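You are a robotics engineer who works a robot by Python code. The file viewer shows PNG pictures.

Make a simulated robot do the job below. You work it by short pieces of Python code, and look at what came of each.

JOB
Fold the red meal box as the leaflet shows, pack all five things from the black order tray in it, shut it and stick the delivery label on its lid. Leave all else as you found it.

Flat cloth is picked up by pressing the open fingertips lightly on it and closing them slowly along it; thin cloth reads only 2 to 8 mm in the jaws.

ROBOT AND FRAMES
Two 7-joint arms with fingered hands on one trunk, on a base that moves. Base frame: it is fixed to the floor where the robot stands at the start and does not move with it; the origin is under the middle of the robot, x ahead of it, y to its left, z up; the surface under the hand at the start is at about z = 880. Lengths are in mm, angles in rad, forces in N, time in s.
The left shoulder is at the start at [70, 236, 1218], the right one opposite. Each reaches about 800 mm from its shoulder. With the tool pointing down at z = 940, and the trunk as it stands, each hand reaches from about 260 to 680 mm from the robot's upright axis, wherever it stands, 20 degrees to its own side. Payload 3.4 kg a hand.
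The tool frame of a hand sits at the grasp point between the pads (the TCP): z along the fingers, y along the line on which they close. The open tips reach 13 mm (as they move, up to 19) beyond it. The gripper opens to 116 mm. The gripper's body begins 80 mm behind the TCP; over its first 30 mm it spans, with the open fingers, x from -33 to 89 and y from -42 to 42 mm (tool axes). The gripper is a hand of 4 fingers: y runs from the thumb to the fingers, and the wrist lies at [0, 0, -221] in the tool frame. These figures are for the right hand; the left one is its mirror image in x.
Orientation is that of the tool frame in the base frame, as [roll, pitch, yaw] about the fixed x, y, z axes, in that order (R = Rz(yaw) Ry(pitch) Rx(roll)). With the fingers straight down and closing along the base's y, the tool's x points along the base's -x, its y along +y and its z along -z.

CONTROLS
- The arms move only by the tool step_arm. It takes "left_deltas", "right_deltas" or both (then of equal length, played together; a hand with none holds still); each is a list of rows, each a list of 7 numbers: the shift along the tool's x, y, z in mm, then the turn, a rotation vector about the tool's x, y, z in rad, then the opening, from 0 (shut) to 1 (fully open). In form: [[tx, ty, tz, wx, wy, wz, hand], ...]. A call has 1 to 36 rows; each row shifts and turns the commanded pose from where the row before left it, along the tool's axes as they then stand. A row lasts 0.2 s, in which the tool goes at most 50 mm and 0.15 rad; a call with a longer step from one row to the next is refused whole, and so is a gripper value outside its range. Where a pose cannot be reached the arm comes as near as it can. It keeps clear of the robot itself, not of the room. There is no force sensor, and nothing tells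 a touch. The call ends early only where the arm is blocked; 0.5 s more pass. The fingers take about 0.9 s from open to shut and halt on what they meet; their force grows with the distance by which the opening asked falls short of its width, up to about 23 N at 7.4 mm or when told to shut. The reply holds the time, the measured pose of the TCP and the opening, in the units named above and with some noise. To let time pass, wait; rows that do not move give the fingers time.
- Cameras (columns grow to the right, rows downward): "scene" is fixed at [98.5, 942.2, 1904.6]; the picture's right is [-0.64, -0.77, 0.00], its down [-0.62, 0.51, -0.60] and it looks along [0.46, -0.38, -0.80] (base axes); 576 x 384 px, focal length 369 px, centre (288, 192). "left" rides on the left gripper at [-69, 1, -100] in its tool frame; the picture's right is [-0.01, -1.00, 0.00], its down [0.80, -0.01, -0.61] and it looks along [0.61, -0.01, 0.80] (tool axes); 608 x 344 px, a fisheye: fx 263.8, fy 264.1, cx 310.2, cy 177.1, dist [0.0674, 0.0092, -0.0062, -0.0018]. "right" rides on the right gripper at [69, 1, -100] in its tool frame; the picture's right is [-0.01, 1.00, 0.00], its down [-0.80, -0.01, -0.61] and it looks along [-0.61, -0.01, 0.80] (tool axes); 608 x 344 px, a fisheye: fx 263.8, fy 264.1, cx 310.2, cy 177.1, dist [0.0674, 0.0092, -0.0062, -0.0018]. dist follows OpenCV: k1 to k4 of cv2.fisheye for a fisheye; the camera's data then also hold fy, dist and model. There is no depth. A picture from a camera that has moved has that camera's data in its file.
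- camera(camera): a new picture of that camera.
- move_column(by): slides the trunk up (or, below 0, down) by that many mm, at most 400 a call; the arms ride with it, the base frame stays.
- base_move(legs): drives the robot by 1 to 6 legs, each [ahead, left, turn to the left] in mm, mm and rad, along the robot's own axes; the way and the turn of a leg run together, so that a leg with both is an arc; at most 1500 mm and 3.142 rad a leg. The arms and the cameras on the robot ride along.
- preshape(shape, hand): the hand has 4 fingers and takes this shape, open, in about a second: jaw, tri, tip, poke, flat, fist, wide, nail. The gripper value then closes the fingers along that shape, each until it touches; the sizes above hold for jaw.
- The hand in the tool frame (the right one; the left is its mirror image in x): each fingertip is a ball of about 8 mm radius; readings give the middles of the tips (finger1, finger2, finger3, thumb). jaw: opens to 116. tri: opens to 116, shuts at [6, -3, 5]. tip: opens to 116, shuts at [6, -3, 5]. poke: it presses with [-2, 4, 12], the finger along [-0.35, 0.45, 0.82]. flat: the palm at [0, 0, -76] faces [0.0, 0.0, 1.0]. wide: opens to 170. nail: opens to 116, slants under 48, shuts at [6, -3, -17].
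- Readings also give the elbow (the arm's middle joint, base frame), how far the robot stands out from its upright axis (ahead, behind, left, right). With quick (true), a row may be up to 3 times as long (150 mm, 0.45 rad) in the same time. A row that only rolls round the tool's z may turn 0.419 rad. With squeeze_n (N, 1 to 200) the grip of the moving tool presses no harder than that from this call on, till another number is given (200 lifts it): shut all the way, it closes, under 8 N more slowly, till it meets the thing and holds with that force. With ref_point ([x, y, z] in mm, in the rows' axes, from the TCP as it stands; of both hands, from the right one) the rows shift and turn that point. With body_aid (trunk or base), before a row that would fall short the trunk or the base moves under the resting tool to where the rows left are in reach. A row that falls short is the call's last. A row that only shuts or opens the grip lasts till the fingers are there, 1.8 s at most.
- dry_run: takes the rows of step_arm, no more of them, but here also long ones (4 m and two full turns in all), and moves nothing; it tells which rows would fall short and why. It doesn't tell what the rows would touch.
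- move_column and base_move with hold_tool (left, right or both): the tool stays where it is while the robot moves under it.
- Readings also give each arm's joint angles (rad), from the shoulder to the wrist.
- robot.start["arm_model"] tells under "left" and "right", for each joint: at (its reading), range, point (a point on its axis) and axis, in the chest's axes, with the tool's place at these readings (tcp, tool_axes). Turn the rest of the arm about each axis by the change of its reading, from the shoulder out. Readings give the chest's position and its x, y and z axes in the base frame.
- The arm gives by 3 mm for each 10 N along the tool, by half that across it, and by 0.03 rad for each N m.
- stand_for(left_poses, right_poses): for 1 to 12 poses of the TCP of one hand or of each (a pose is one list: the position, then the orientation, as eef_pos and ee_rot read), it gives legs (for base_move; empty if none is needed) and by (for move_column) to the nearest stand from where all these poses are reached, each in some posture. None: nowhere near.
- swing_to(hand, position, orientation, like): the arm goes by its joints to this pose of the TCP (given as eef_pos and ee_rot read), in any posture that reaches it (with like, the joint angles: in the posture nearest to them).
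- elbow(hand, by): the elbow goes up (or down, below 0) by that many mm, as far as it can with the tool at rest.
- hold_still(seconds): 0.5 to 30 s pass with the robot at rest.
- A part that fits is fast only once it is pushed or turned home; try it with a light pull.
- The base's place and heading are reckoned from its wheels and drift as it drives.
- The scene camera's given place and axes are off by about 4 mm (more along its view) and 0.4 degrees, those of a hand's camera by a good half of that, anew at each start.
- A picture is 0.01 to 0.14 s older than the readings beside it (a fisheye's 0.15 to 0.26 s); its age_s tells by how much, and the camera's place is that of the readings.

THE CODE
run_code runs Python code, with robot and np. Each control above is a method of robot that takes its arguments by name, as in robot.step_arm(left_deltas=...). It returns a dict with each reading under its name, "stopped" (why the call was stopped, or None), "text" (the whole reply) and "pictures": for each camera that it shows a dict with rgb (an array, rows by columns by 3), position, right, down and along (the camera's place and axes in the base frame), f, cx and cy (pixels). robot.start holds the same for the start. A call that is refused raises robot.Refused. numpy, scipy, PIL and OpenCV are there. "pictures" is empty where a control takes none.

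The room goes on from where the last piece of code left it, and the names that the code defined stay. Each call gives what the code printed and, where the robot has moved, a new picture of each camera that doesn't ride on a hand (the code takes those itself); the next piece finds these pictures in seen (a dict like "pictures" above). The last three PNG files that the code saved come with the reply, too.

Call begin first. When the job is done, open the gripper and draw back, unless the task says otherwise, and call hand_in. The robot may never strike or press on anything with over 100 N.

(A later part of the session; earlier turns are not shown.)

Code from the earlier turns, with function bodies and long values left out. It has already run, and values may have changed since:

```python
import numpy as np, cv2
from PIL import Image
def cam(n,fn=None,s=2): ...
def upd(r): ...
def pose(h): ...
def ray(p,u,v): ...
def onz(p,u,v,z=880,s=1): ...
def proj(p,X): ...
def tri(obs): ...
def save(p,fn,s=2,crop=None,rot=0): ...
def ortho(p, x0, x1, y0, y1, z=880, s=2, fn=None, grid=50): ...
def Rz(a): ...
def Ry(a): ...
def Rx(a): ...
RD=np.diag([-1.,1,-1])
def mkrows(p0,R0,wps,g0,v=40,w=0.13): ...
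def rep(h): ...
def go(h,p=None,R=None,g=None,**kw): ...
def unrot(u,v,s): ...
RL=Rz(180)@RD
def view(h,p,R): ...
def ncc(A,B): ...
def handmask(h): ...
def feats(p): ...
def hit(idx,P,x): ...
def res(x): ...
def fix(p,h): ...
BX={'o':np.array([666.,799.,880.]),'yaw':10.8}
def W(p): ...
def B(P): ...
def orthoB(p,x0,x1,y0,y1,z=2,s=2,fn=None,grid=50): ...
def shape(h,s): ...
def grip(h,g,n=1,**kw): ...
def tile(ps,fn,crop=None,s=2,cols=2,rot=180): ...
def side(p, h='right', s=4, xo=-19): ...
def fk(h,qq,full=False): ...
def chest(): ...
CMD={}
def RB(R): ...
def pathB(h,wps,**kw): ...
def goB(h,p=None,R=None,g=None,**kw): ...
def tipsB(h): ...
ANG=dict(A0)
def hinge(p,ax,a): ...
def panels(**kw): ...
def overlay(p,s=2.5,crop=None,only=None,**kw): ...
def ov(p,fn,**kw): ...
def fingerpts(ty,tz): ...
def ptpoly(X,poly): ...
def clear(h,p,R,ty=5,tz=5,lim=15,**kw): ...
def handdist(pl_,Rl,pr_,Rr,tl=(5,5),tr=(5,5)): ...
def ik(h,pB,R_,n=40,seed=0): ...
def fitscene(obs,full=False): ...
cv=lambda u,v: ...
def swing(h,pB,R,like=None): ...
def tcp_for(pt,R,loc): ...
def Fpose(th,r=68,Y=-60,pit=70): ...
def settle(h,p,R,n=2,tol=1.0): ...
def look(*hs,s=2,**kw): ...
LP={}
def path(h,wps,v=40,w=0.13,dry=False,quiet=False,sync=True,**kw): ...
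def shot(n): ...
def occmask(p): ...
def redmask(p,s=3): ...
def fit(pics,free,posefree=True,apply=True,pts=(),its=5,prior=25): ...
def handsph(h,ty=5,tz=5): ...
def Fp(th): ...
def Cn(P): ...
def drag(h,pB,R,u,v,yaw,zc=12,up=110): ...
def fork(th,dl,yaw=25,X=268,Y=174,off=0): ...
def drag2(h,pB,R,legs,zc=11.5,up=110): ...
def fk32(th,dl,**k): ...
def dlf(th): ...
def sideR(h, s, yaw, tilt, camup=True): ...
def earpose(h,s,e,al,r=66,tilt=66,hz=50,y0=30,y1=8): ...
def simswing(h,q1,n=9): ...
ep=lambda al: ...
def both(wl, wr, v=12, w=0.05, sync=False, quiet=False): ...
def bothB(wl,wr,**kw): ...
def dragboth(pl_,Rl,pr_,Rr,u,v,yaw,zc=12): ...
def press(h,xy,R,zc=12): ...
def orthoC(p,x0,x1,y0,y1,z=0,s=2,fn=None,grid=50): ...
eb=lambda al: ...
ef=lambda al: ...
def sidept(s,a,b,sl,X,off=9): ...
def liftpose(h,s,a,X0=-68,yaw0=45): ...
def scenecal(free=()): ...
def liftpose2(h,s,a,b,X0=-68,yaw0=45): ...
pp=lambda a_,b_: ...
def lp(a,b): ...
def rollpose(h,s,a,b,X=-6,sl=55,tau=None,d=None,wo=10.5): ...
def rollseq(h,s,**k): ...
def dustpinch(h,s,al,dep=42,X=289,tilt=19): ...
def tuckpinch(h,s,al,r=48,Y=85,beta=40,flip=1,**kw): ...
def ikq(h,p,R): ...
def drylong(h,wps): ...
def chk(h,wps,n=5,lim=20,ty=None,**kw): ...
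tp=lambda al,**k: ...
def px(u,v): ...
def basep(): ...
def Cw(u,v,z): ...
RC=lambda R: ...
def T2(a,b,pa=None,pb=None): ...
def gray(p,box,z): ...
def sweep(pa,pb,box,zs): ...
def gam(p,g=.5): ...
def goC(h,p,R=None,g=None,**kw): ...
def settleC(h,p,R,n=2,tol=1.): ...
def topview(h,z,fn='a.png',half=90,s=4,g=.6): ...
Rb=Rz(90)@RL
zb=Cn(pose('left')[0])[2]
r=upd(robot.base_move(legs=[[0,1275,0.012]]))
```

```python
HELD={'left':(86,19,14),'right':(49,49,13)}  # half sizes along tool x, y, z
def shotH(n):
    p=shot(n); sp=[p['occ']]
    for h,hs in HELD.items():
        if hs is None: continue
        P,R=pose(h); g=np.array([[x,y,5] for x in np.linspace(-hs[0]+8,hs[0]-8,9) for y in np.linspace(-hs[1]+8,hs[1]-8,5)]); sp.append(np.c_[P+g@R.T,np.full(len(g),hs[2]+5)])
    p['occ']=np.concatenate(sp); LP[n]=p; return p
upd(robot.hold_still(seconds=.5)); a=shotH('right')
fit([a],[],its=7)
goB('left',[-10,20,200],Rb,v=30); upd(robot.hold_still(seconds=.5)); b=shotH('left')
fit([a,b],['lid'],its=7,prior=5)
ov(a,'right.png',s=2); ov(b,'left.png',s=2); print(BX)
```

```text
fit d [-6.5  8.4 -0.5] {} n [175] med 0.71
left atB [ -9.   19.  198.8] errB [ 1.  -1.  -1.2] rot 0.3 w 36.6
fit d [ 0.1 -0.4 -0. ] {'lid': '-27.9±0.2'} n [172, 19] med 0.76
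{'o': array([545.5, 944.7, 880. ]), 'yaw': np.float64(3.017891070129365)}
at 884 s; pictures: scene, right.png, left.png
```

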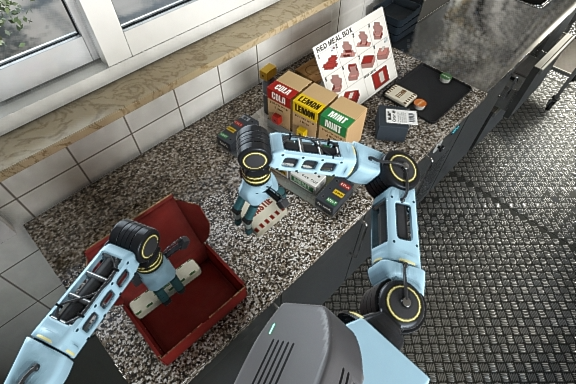

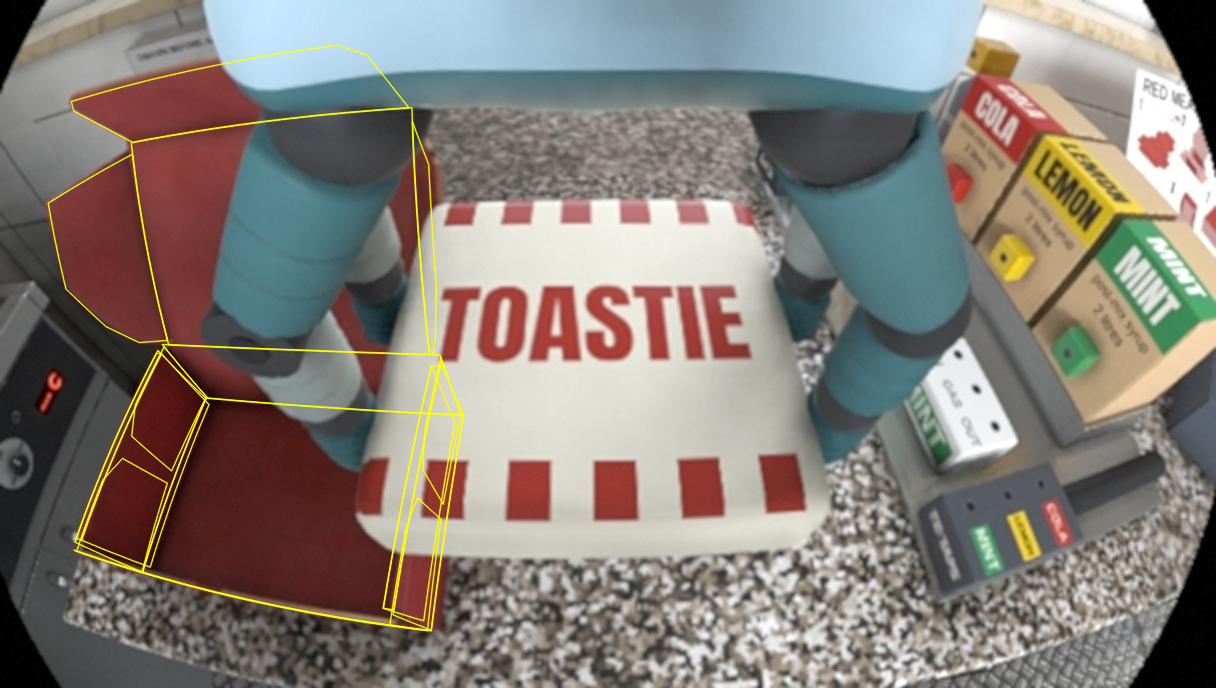

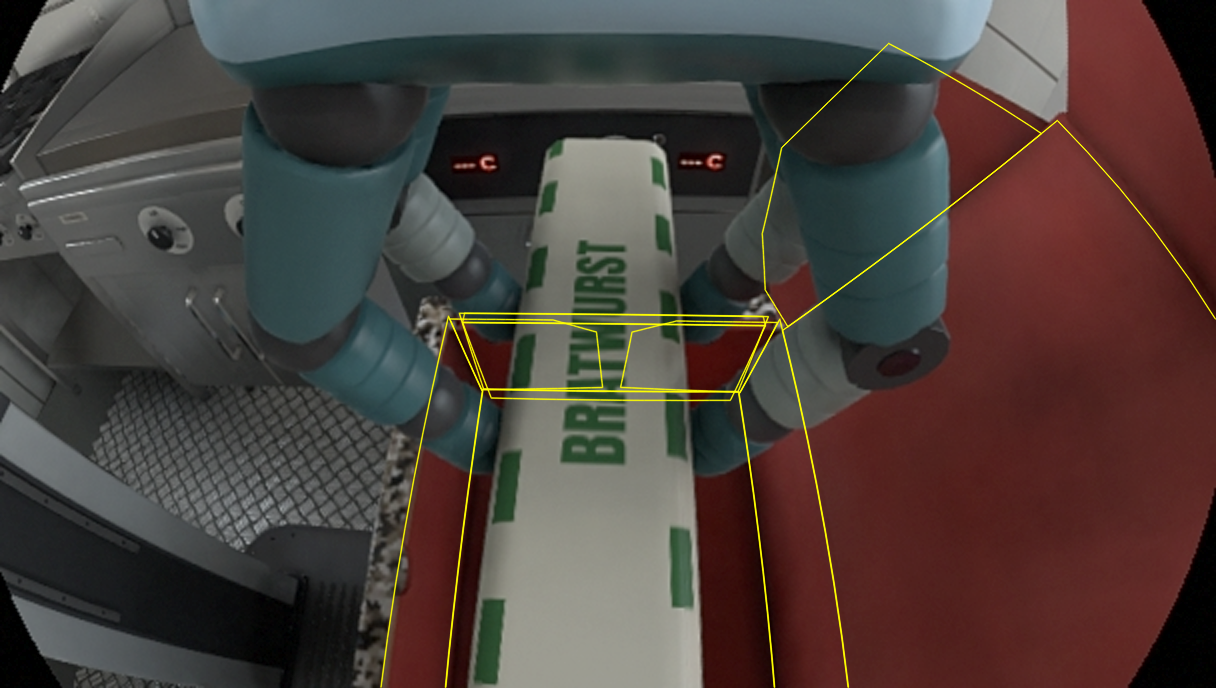

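```python
print(clear('left',[20,0,21],Rb,ty=32,lim=25))
goB('left',[18,0,110],Rb,v=25); settle('left',[18,0,110],Rb)
goB('left',[18,0,40],Rb,v=15,sync=False); settle('left',[18,0,40],Rb)
goB('left',[18,0,21],Rb,v=6,sync=False)
grip('left',.45); HELD['left']=None
goB('left',[15,0,130],Rb,v=20,sync=False)
goB('left',[-32,0,130],RL,g=.6,v=20,w=.14); settle('left',[-32,0,130],RL)
b=shotH('left'); fit([b],[],its=7); ov(b,'left.png',s=2); orthoB(gam(b),-100,110,-150,150,z=30,s=3,fn='a.png');
```

```text
floor 6t, Bk 10f, lid 17f, counter 8t
left atB [ 18.6   0.5 112.6] errB [0.6 0.5 2.6] rot 0.3 w 35.9
left atB [18.1 -0.1 38.7] errB [ 0.1 -0.1 -1.3] rot 0.5 w 35.9
left atB [18.1 -1.  21.9] errB [ 0.1 -1.   0.9] rot 0.4 w 35.9
left w 52.3 [[-19.2, 33.9, 4.9], [18.6, 34.2, 4.0], [19.0, -34.1, 3.6], [-19.2, -33.6, 3.6]]
left atB [ 15.9   0.1 128.7] errB [ 0.9  0.1 -1.3] rot 0.4 w 52.3
left atB [-32.9  -2.9 132. ] errB [-0.9 -2.9  2. ] rot 0.3 w 67.6
fit d [ 4.3 -6.9  1.4] {} n [85] med 0.66
at 902 s; pictures: scene, left.png, a.png
```

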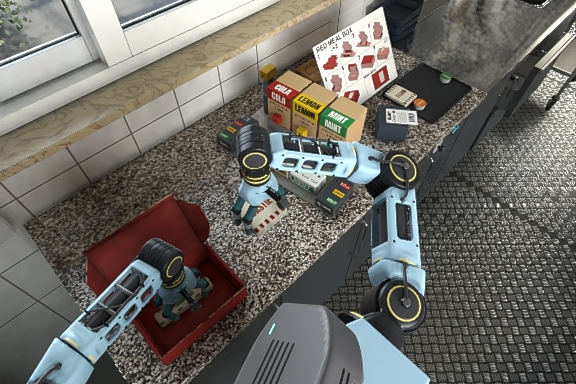

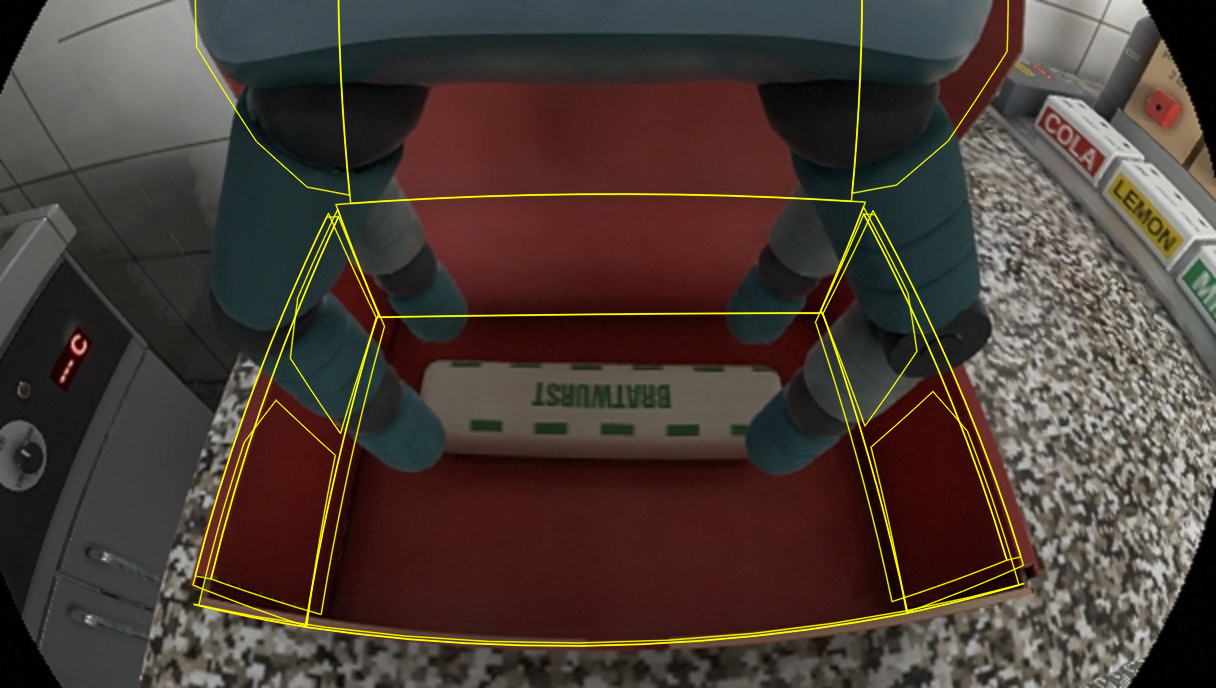

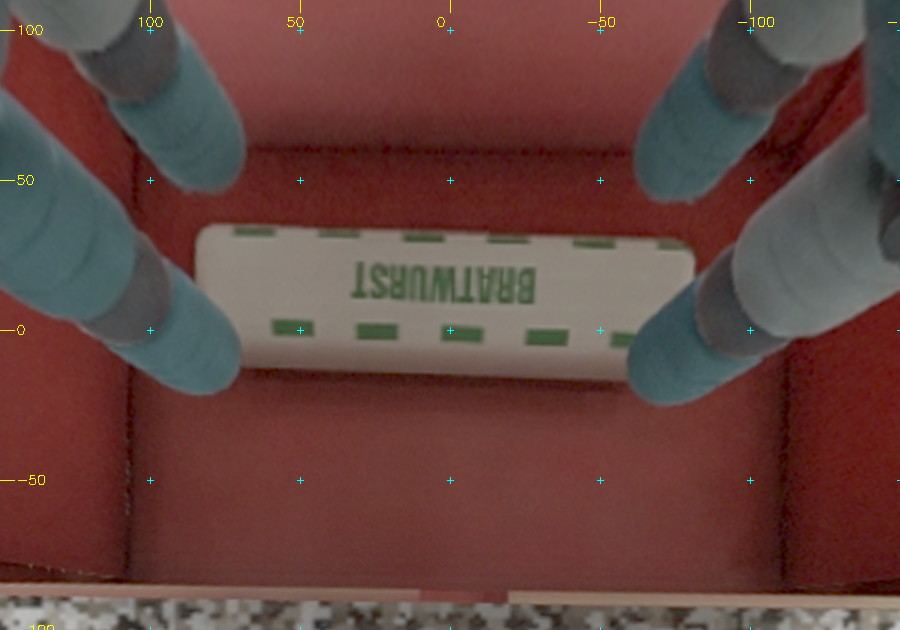

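```python
print(clear('left',[-40,0,22],RL,ty=43,lim=25),'|',clear('left',[17,0,22],RL,ty=43,lim=25))
goB('left',[-40,0,50],RL,v=20); settle('left',[-40,0,50],RL)
goB('left',[-40,0,22],RL,v=10,sync=False)
goB('left',[18,0,22],RL,v=6,sync=False)
goB('left',[5,0,24],RL,v=8,sync=False)
goB('left',[-30,0,140],RL,v=25,sync=False); upd(robot.hold_still(seconds=.5))
b=shotH('left'); fit([b],[],its=7); ov(b,'left.png',s=2); orthoB(gam(b),-100,110,-150,150,z=30,s=3,fn='a.png');
```

```text
floor 7t, F 20t, counter 9t | floor 7t, counter 9t
left atB [-42.    1.9  46.7] errB [-2.   1.9 -3.3] rot 0.2 w 67.6
left atB [-40.7   0.2  23.2] errB [-0.7  0.2  1.2] rot 0.1 w 67.6
left atB [19.  -0.5 23. ] errB [ 1.  -0.5  1. ] rot 0.1 w 67.7
left atB [ 6.  -0.8 25.9] errB [ 1.  -0.8  1.9] rot 0.3 w 67.7
left atB [-27.7  -0.4 141.9] errB [ 2.3 -0.4  1.9] rot 0.2 w 67.7
fit d [ 0.1 -3.8  0.2] {} n [43] med 0.85
at 913 s; pictures: scene, left.png, a.png
```

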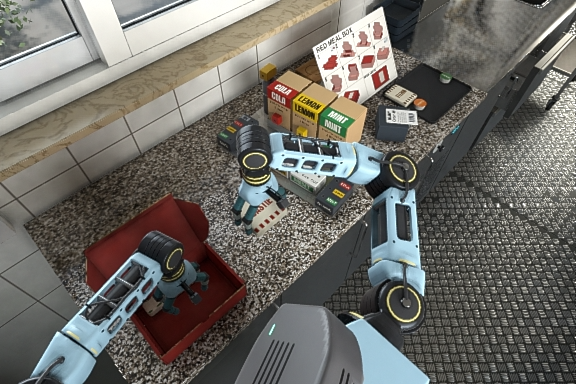

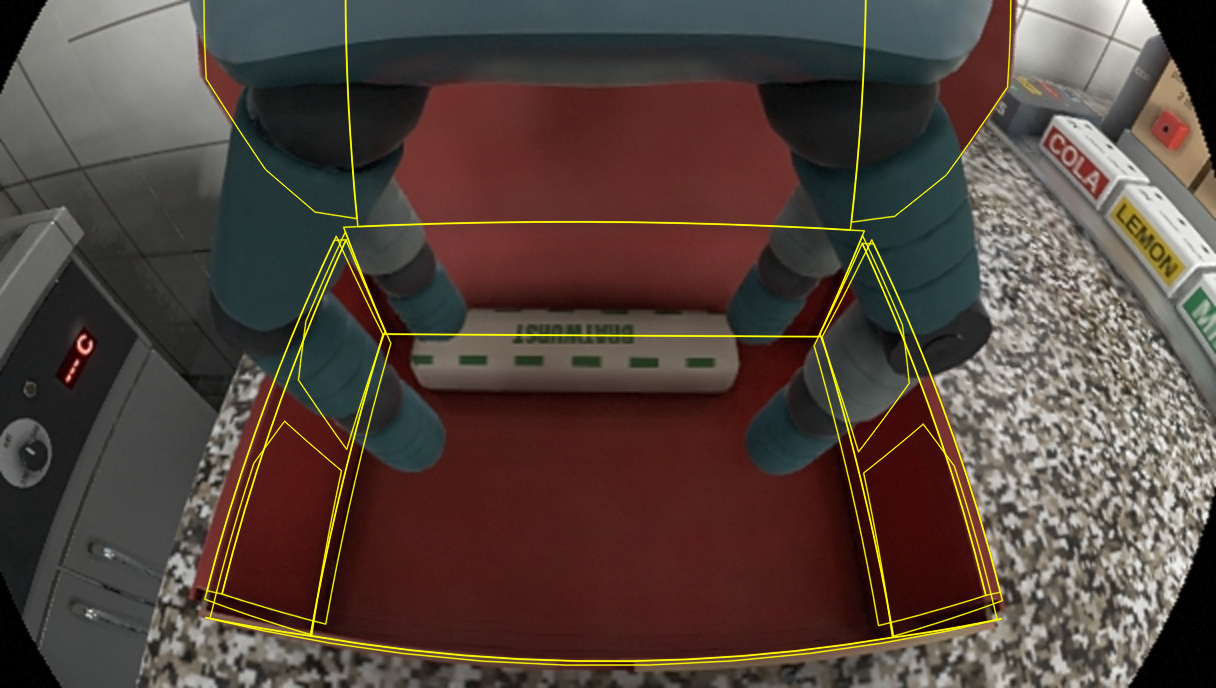

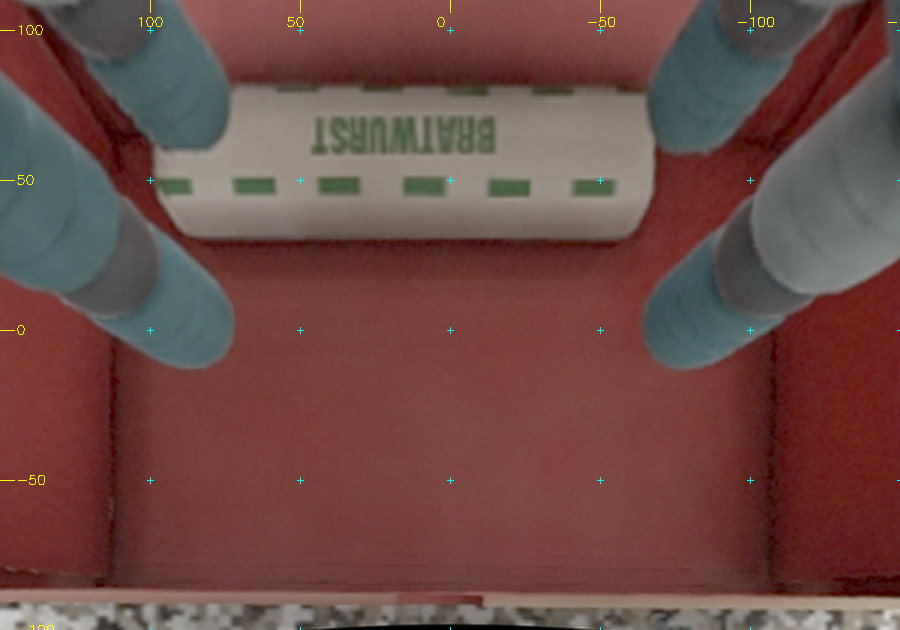

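```python
BX['o']=W([0,2.5,0])
goB('left',[-80,240,255],RL,g=1,v=35)
pathB('right',[([-30,-60,170],RD),([-14,-40,120],RD)],v=25); settle('right',[-14,-40,120],RD)
a=shotH('right'); ov(a,'right.png',s=2); orthoB(gam(a),-100,110,-150,150,z=80,s=3,fn='a.png');
print(clear('right',[-14,-40,19],RD,ty=64,lim=25))
```

```text
left atB [-79.5 242.4 252.6] errB [ 0.5  2.4 -2.4] rot 0.2 w 114.5
right atB [-13.  -37.1 121.9] errB [1.  2.9 1.9] rot 0.1 w 97.4
floor 4t, FR 18t, BR 18t, R 20t, R2 14t, counter 6t
at 921 s; pictures: scene, right.png, a.png
```

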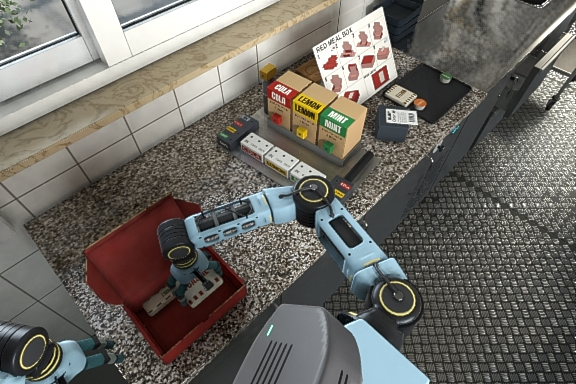

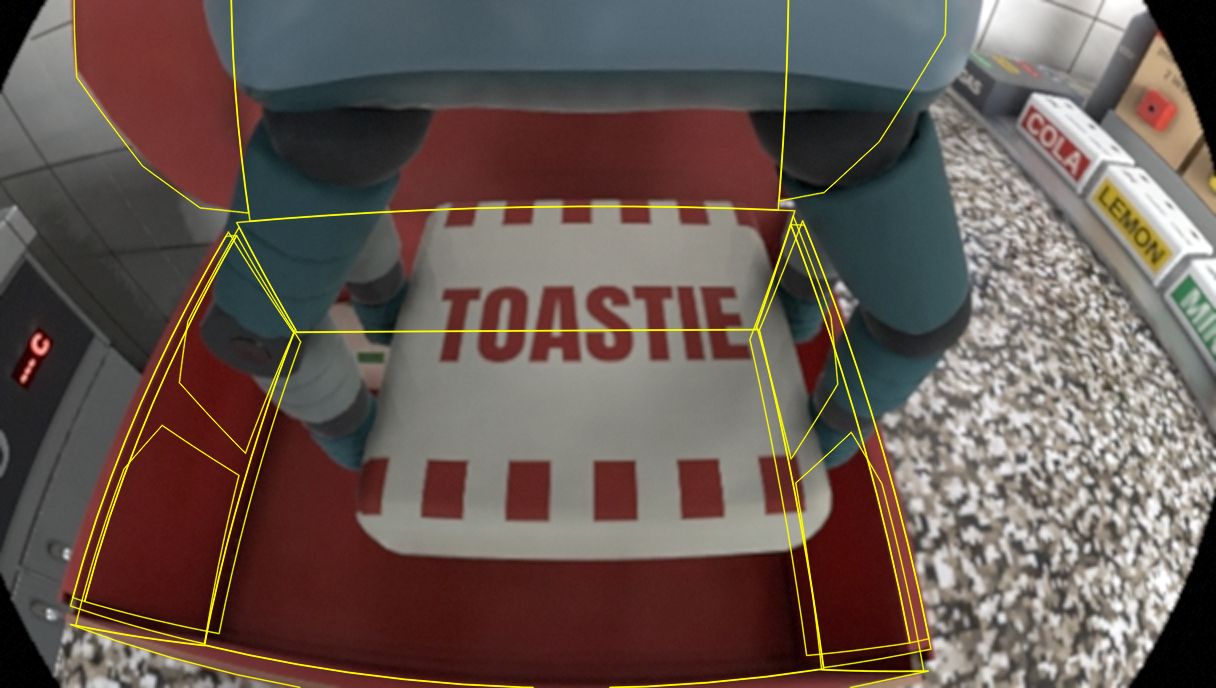

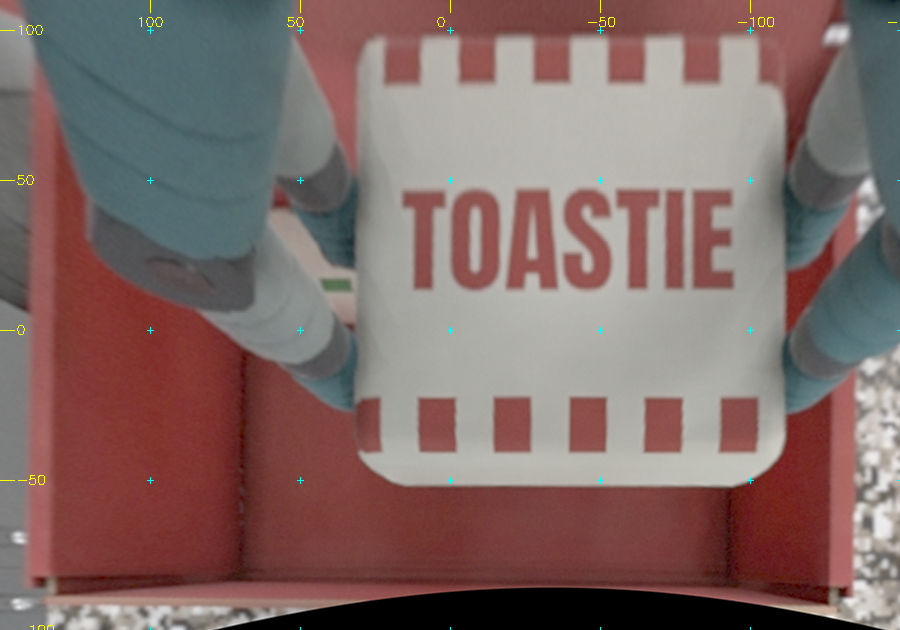

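```python
goB('right',[-14,-38,45],RD,v=15); settle('right',[-14,-38,45],RD)
goB('right',[-14,-38,19.5],RD,v=6,sync=False)
grip('right',.97); HELD['right']=None
goB('right',[-14,-38,130],RD,v=15,sync=False); goB('right',[-40,-10,150],RD,v=25,sync=False); upd(robot.hold_still(seconds=.5))
a=shotH('right'); ov(a,'right.png',s=2); orthoB(gam(a),-100,110,-150,150,z=28,s=3,fn='a.png');
```

```text
right atB [-13.1 -36.8  44. ] errB [ 0.9  1.2 -1. ] rot 0.3 w 97.4
right atB [-13.4 -37.   20.8] errB [0.6 1.  1.3] rot 0.3 w 97.4
right w 113.1 [[18.9, 64.6, 5.4], [-18.8, 64.2, 5.1], [-19.3, -64.9, 4.4], [17.8, -65.2, 4.8]]
right atB [-11.1 -36.9 130.6] errB [2.9 1.1 0.6] rot 0.2 w 112.4
right atB [-38.3  -9.2 152.2] errB [1.7 0.8 2.2] rot 0.2 w 112.4
at 931 s; pictures: scene, right.png, a.png
```

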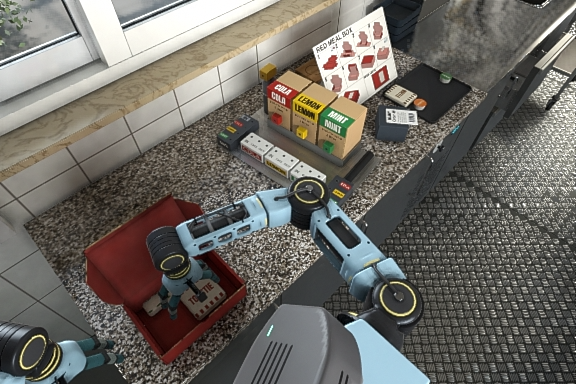

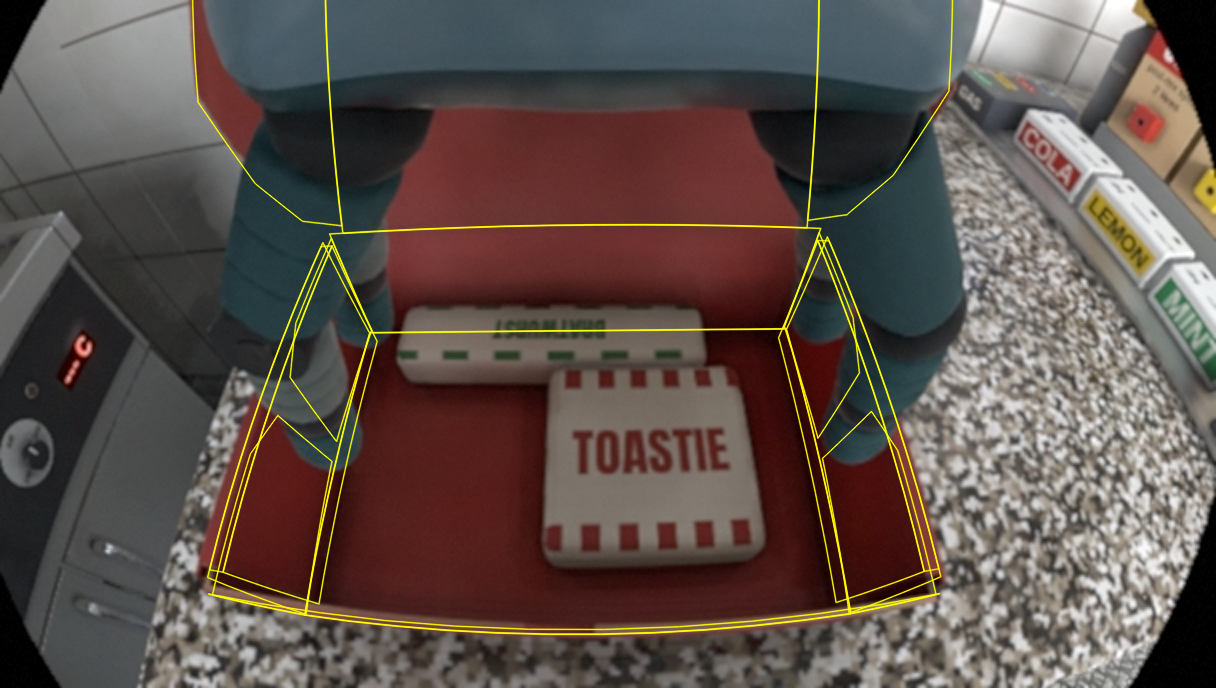

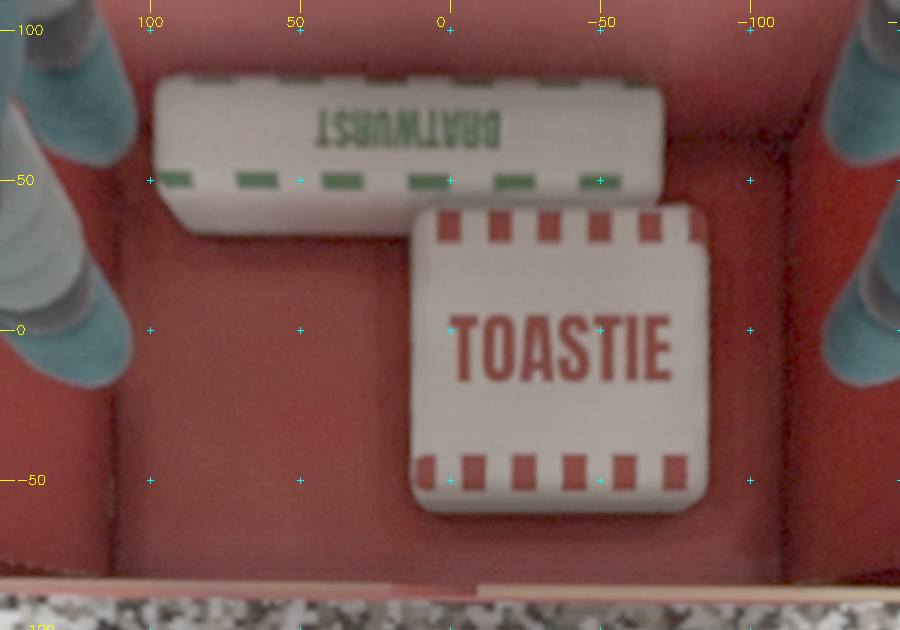

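```python
goB('right',[-80,-220,255],RD,g=1,v=35)
def drive(u,v,hd=np.radians(4.8)):
    b=basep(); d=Rz(-np.degrees(b[2]))@(Cw(u,v,0)-np.array([b[0],b[1],880])); leg=[float(d[0]),float(d[1]),float(hd-b[2])]
    if abs(leg[2])<.012: leg[2]=0.
    legs=[[leg[0],leg[1],0.]]+([[0,0,leg[2]]] if leg[2] else []); print(legs)
    r=upd(robot.base_move(legs=legs)); CMD.clear(); print(r['stopped'],basep().tolist(),Cn([*basep()[:2],880]),r['left_width'],r['right_width'])
upd(robot.move_column(by=40)); print(Cn(pose('left')[0]),Cn(pose('right')[0]))
drive(-352,-1510)
upd(robot.move_column(by=-50))
goC('left',(120,-1420,150),RL,1); goC('right',(110,-1690,200),RD,1)
upd(robot.hold_still(seconds=.5)); t1=shot('left'); t2=shot('right')
ims=[orthoC(gam(p),20,340,-1720,-1340,z=25,s=2) for p in (t1,t2)]
Image.fromarray(np.concatenate(ims,1)).save('a.png')
```

```text
right atB [ -81.3 -220.7  253.5] errB [-1.3 -0.7 -1.5] rot 0.3 w 115.5
[ 66.4  14.1 292.4] [  63.7 -451.5  293.1]
[[3.7621961944249356, -1288.688430943456, 0.0]]
None [178.8, -387.8, 0.107] [ -335.6 -1517.9     0. ] 114.5 115.5
left atC [  120.1 -1420.6   146.9] w 114.5
right atC [  109.4 -1688.7   200.6] w 115.5
at 946 s; pictures: scene, a.png
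```

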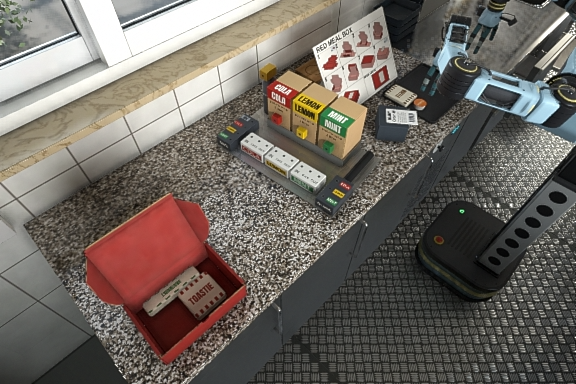

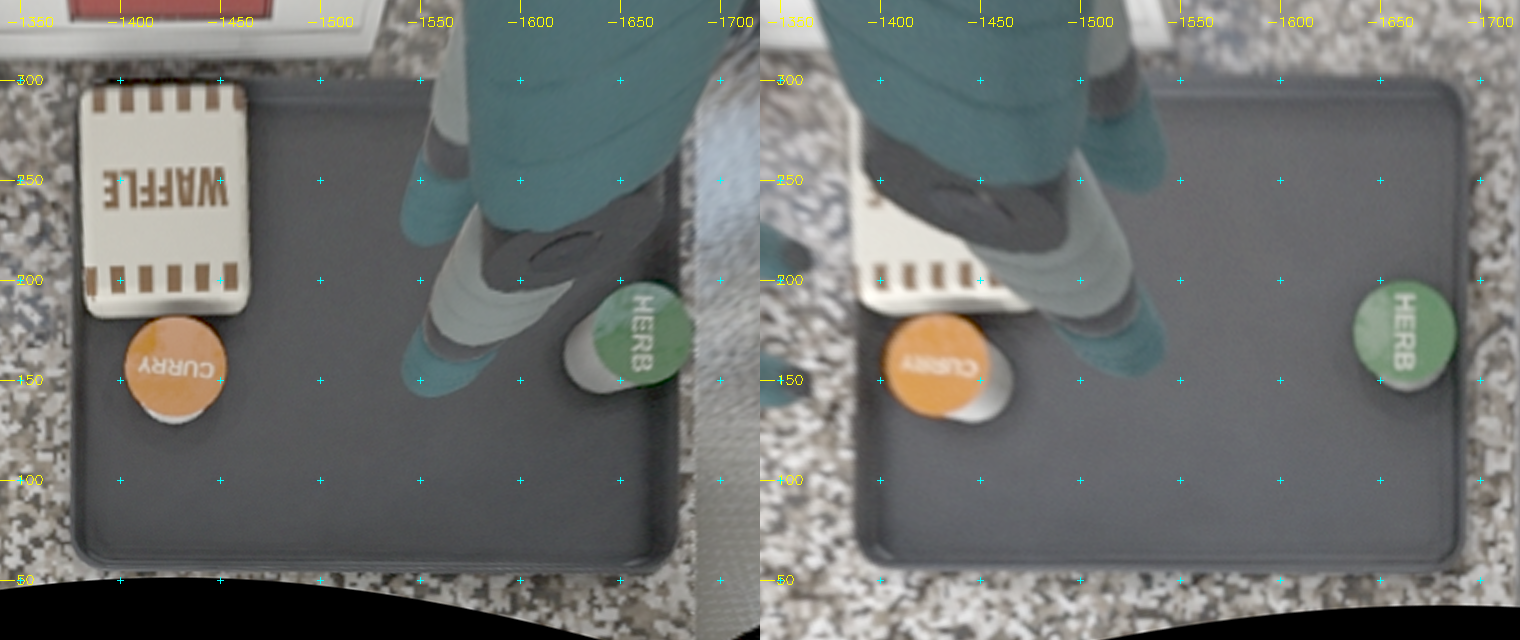

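```python
goC('left',(155,-1427.5,70),RL,.48,v=20); settleC('left',(155,-1427.5,70),RL)
topview('left',25,half=70,s=4);
```

```text
left atC [  156.  -1428.7    71.1] w 57.1
at 950 s; pictures: scene, a.png
```

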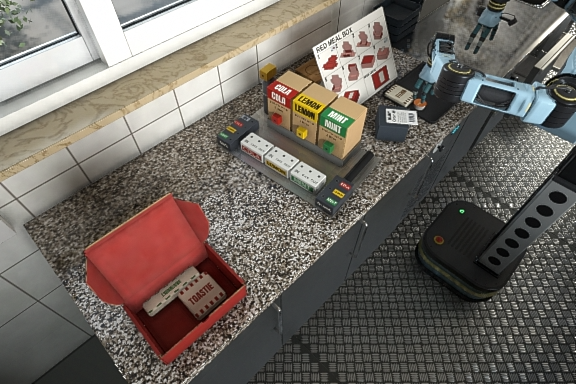

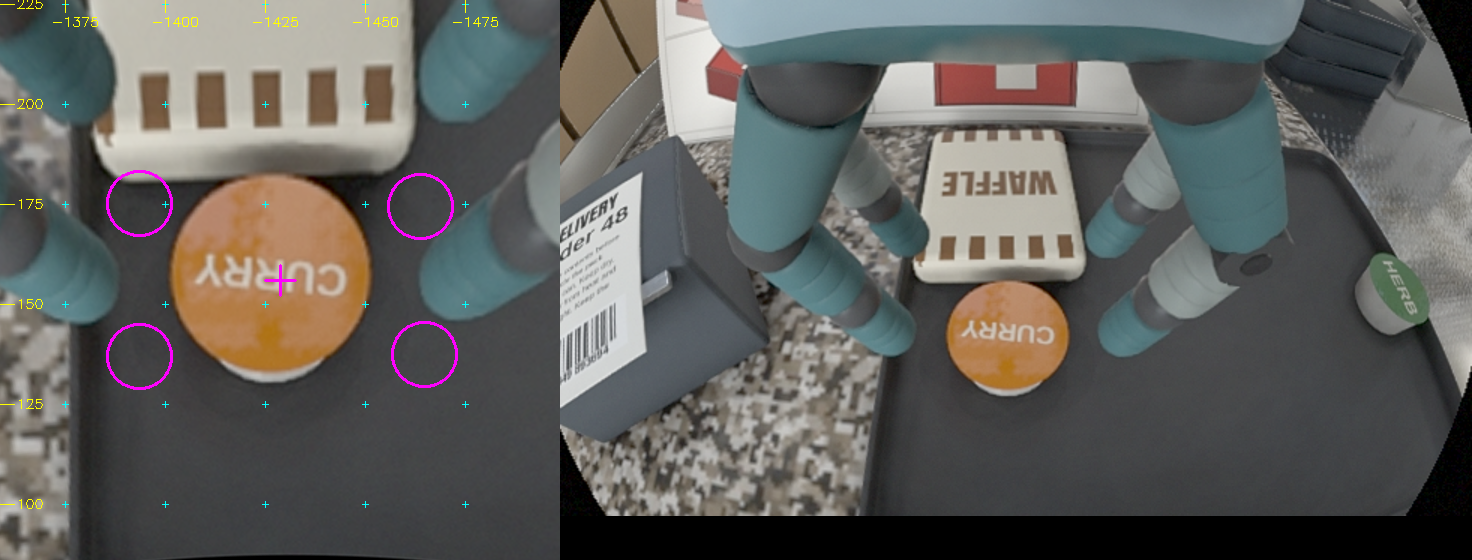

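```python
goC('left',(155.5,-1427,42),RL,v=12); settleC('left',(155.5,-1427,42),RL)
goC('left',(155.5,-1427,21.5),RL,v=6,sync=False)
grip('left',0,squeeze_n=8); zc=Cn(pose('left')[0])[2]; print(zc)
goC('left',(152,-1428,70),RL,v=10,sync=False); upd(robot.hold_still(seconds=.5))
topview('left',25+48,half=70,s=4);
```

```text
left atC [  156.  -1425.9    41.1] w 55.2
left atC [  153.6 -1426.9    22.1] w 55.2
left w 28.0 [[-19.2, 21.4, 3.8], [19.3, 23.6, 4.0], [19.0, -22.3, 3.8], [-18.6, -19.1, 3.7]]
22.100000000000023
left atC [  152.1 -1428.5    69.9] w 28.3
at 958 s; pictures: scene, a.png
```

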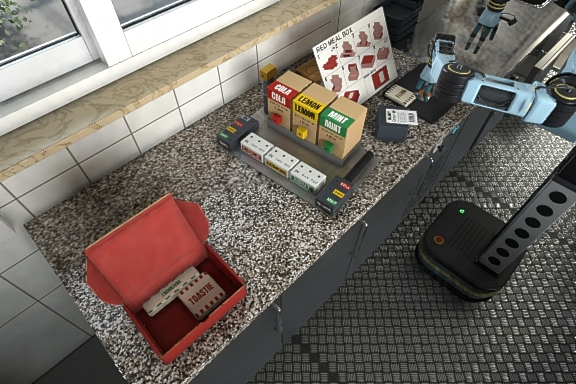

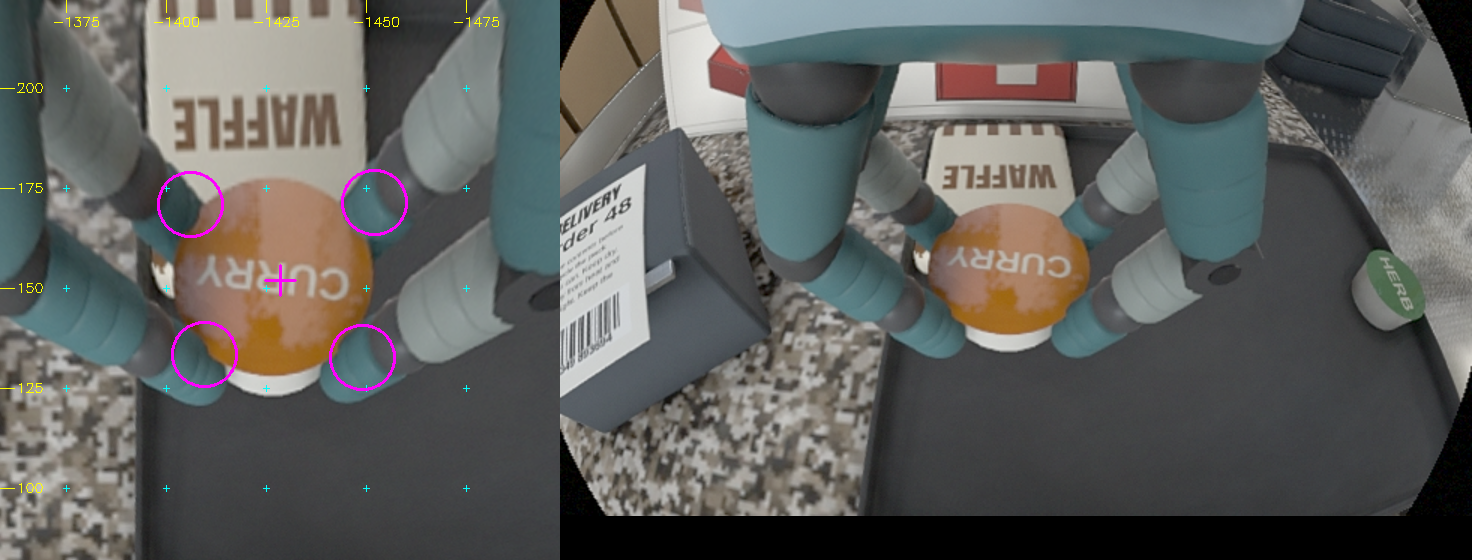

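```python
goC('left',(130,-1420,170),RL,v=25,sync=False); goC('left',(60,-1300,250),RL,v=30,sync=False)
Rr=Rz(-90)@RD
goC('right',(174,-1660,130),Rr,.5,v=25); goC('right',(174,-1659,70),Rr,v=20); settleC('right',(174,-1659,70),Rr)
topview('right',25,half=70,s=4); rep('right')
```

```text
left atC [  129.4 -1418.3   170.2] w 28.0
left atC [   58.5 -1298.4   249.7] w 28.0
right atC [  175.2 -1661.6   129.8] w 57.0
right atC [  176.  -1660.1    69.6] w 57.2
right [ 698.6 -485.8  949.4] x [-0.08, 1.0, 0.0] y [1.0, 0.08, -0.0] z [-0.0, 0.0, -1.0] w 57.2 q [1.44, 0.66, -1.57, 1.61, 1.46, -1.5, 0.98]
at 969 s; pictures: scene, a.png
```

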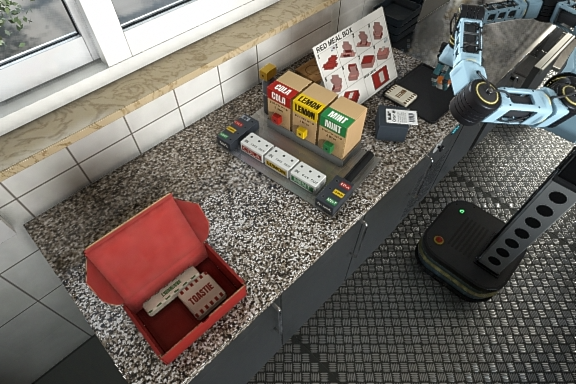

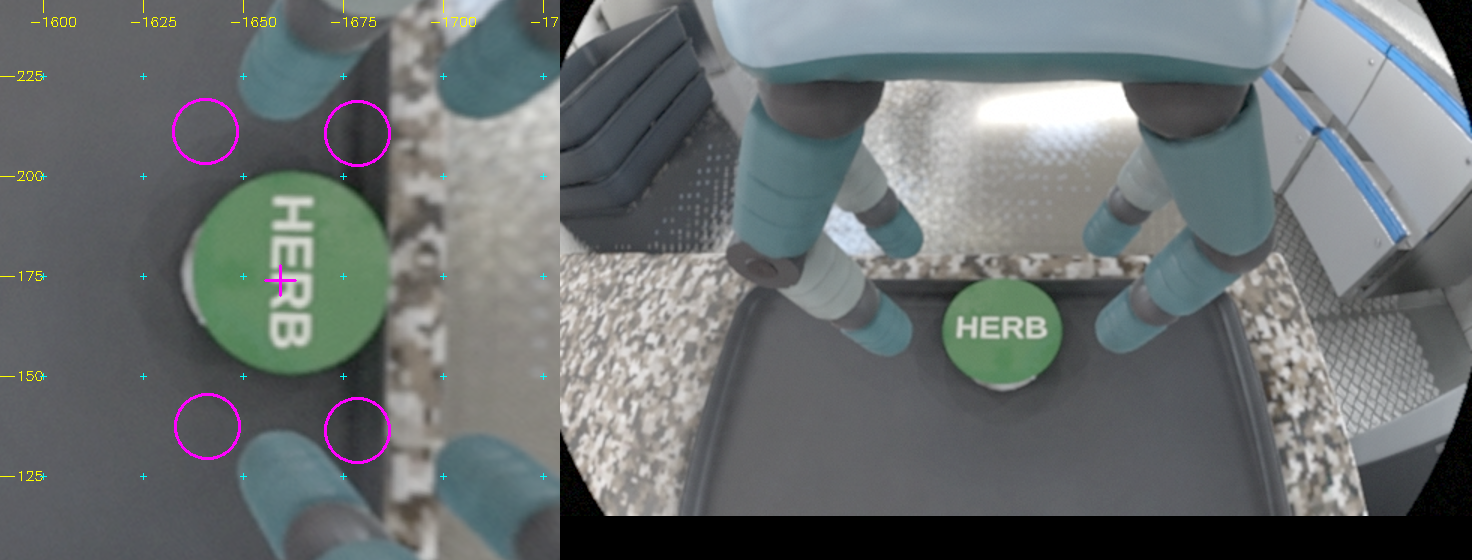

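```python
goC('right',(175.5,-1659,42),Rr,v=12); settleC('right',(175.5,-1659,42),Rr)
goC('right',(175.5,-1659,22.5),Rr,v=6,sync=False)
grip('right',0,squeeze_n=8); zh=Cn(pose('right')[0])[2]; print(zh)
goC('right',(175.5,-1655,70),Rr,v=10,sync=False); upd(robot.hold_still(seconds=.5))
topview('right',25+48,half=70,s=4);
```

```text
right atC [  174.4 -1660.1    43.6] w 57.2
right atC [  176.3 -1658.4    21.4] w 57.2
right w 30.1 [[18.4, 20.6, 4.3], [-19.3, 22.6, 3.9], [-19.3, -22.3, 3.4], [19.3, -20.8, 4.0]]
21.200000000000045
right atC [  177.1 -1654.2    68.5] w 30.2
at 978 s; pictures: scene, a.png
```

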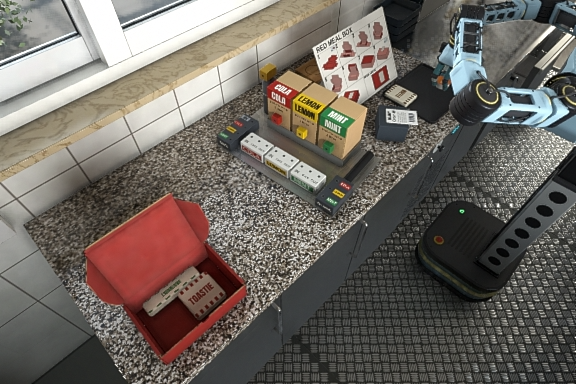

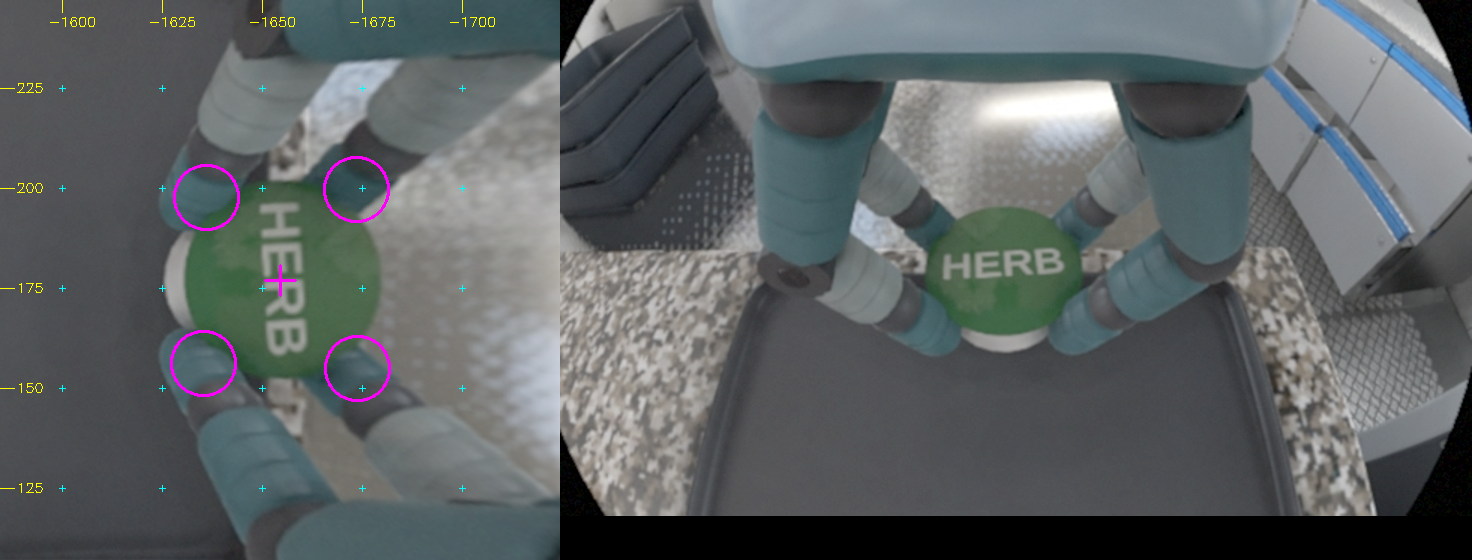

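```python
goC('right',(160,-1660,170),Rr,v=25,sync=False); goC('right',(70,-1730,250),RD,v=30,sync=False)
upd(robot.move_column(by=50)); print(Cn(pose('left')[0]),Cn(pose('right')[0]))
drive(-345,-215)
upd(robot.move_column(by=-40))
HELD={'left':(20,20,14),'right':(20,20,14)}
ANG.update(L=87,R=87,L1=93,R1=93,FL=90,FR=90)
upd(robot.hold_still(seconds=.5)); a=shotH('right'); b=shotH('left')
fit([a,b],[],its=7); fit([a,b],[],its=7)
ov(a,'right.png',s=2); ov(b,'left.png',s=2); print(BX)
```

```text
right atC [  160.7 -1660.2   168.6] w 30.2
right atC [   71.1 -1731.1   248.9] w 30.2
[   56.8 -1298.    298.5] [   68.4 -1732.    297.9]
[[20.788622136381274, 1302.395234095214, 0.0], [0, 0, -0.023224195904272188]]
None [68.0, 947.4, 0.074] [-334.3 -178.1    0. ] 27.8 28.8
fit d [-0.5  1.9 -0.5] {} n [160, 161] med 0.70
fit d [-0.  0. -0.] {} n [160, 161] med 0.70
{'o': array([549.7, 938.6, 880. ]), 'yaw': np.float64(4.105210251299368)}
at 994 s; pictures: scene, right.png, left.png
```

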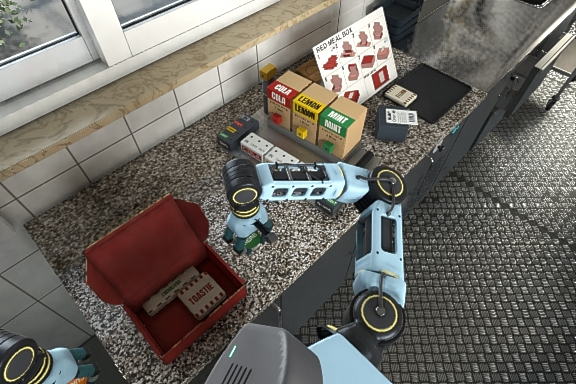

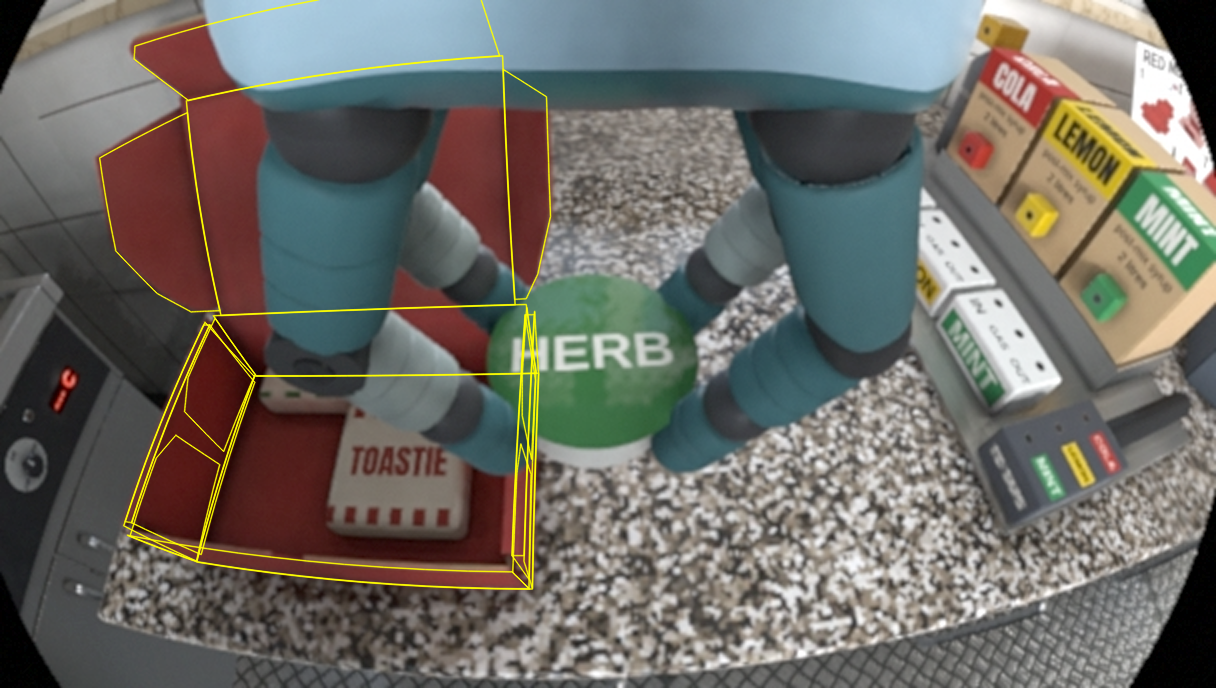

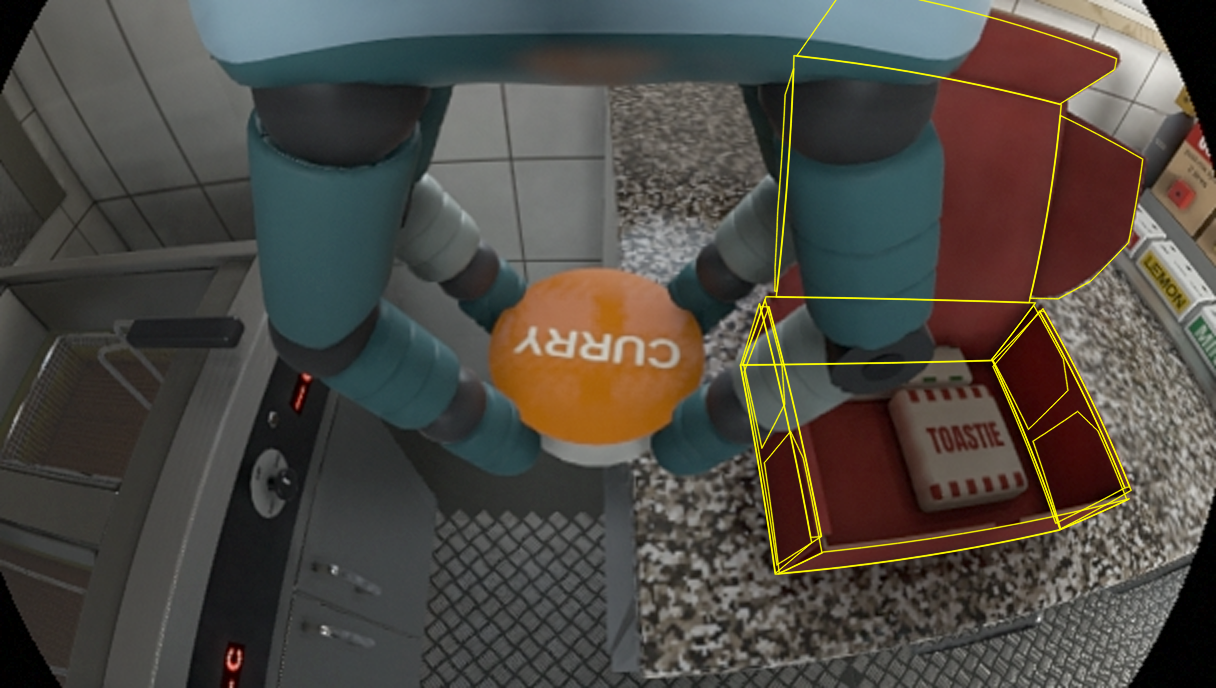

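```python
print(clear('left',[13,62,21],RL,ty=33,lim=25))
pathB('left',[([-10,70,160],RL),([13,62,110],RL)],v=25); goB('left',[13,62,50],RL,v=15); settle('left',[13,62,50],RL)
b=shotH('left'); ov(gam(b),'left.png',s=2); orthoB(gam(b),-100,110,-150,150,z=28,s=3,fn='a.png');
```

```text
floor 6t, FL 8f, BL 8f, L 13f, L1 14f, L2 7f, counter 8t
left atB [ 13.1  60.7 109.8] errB [ 0.1 -1.3 -0.2] rot 0.5 w 27.9
left atB [15.  64.4 49.9] errB [ 2.   2.4 -0.1] rot 0.3 w 27.9
at 1002 s; pictures: scene, left.png, a.png
```

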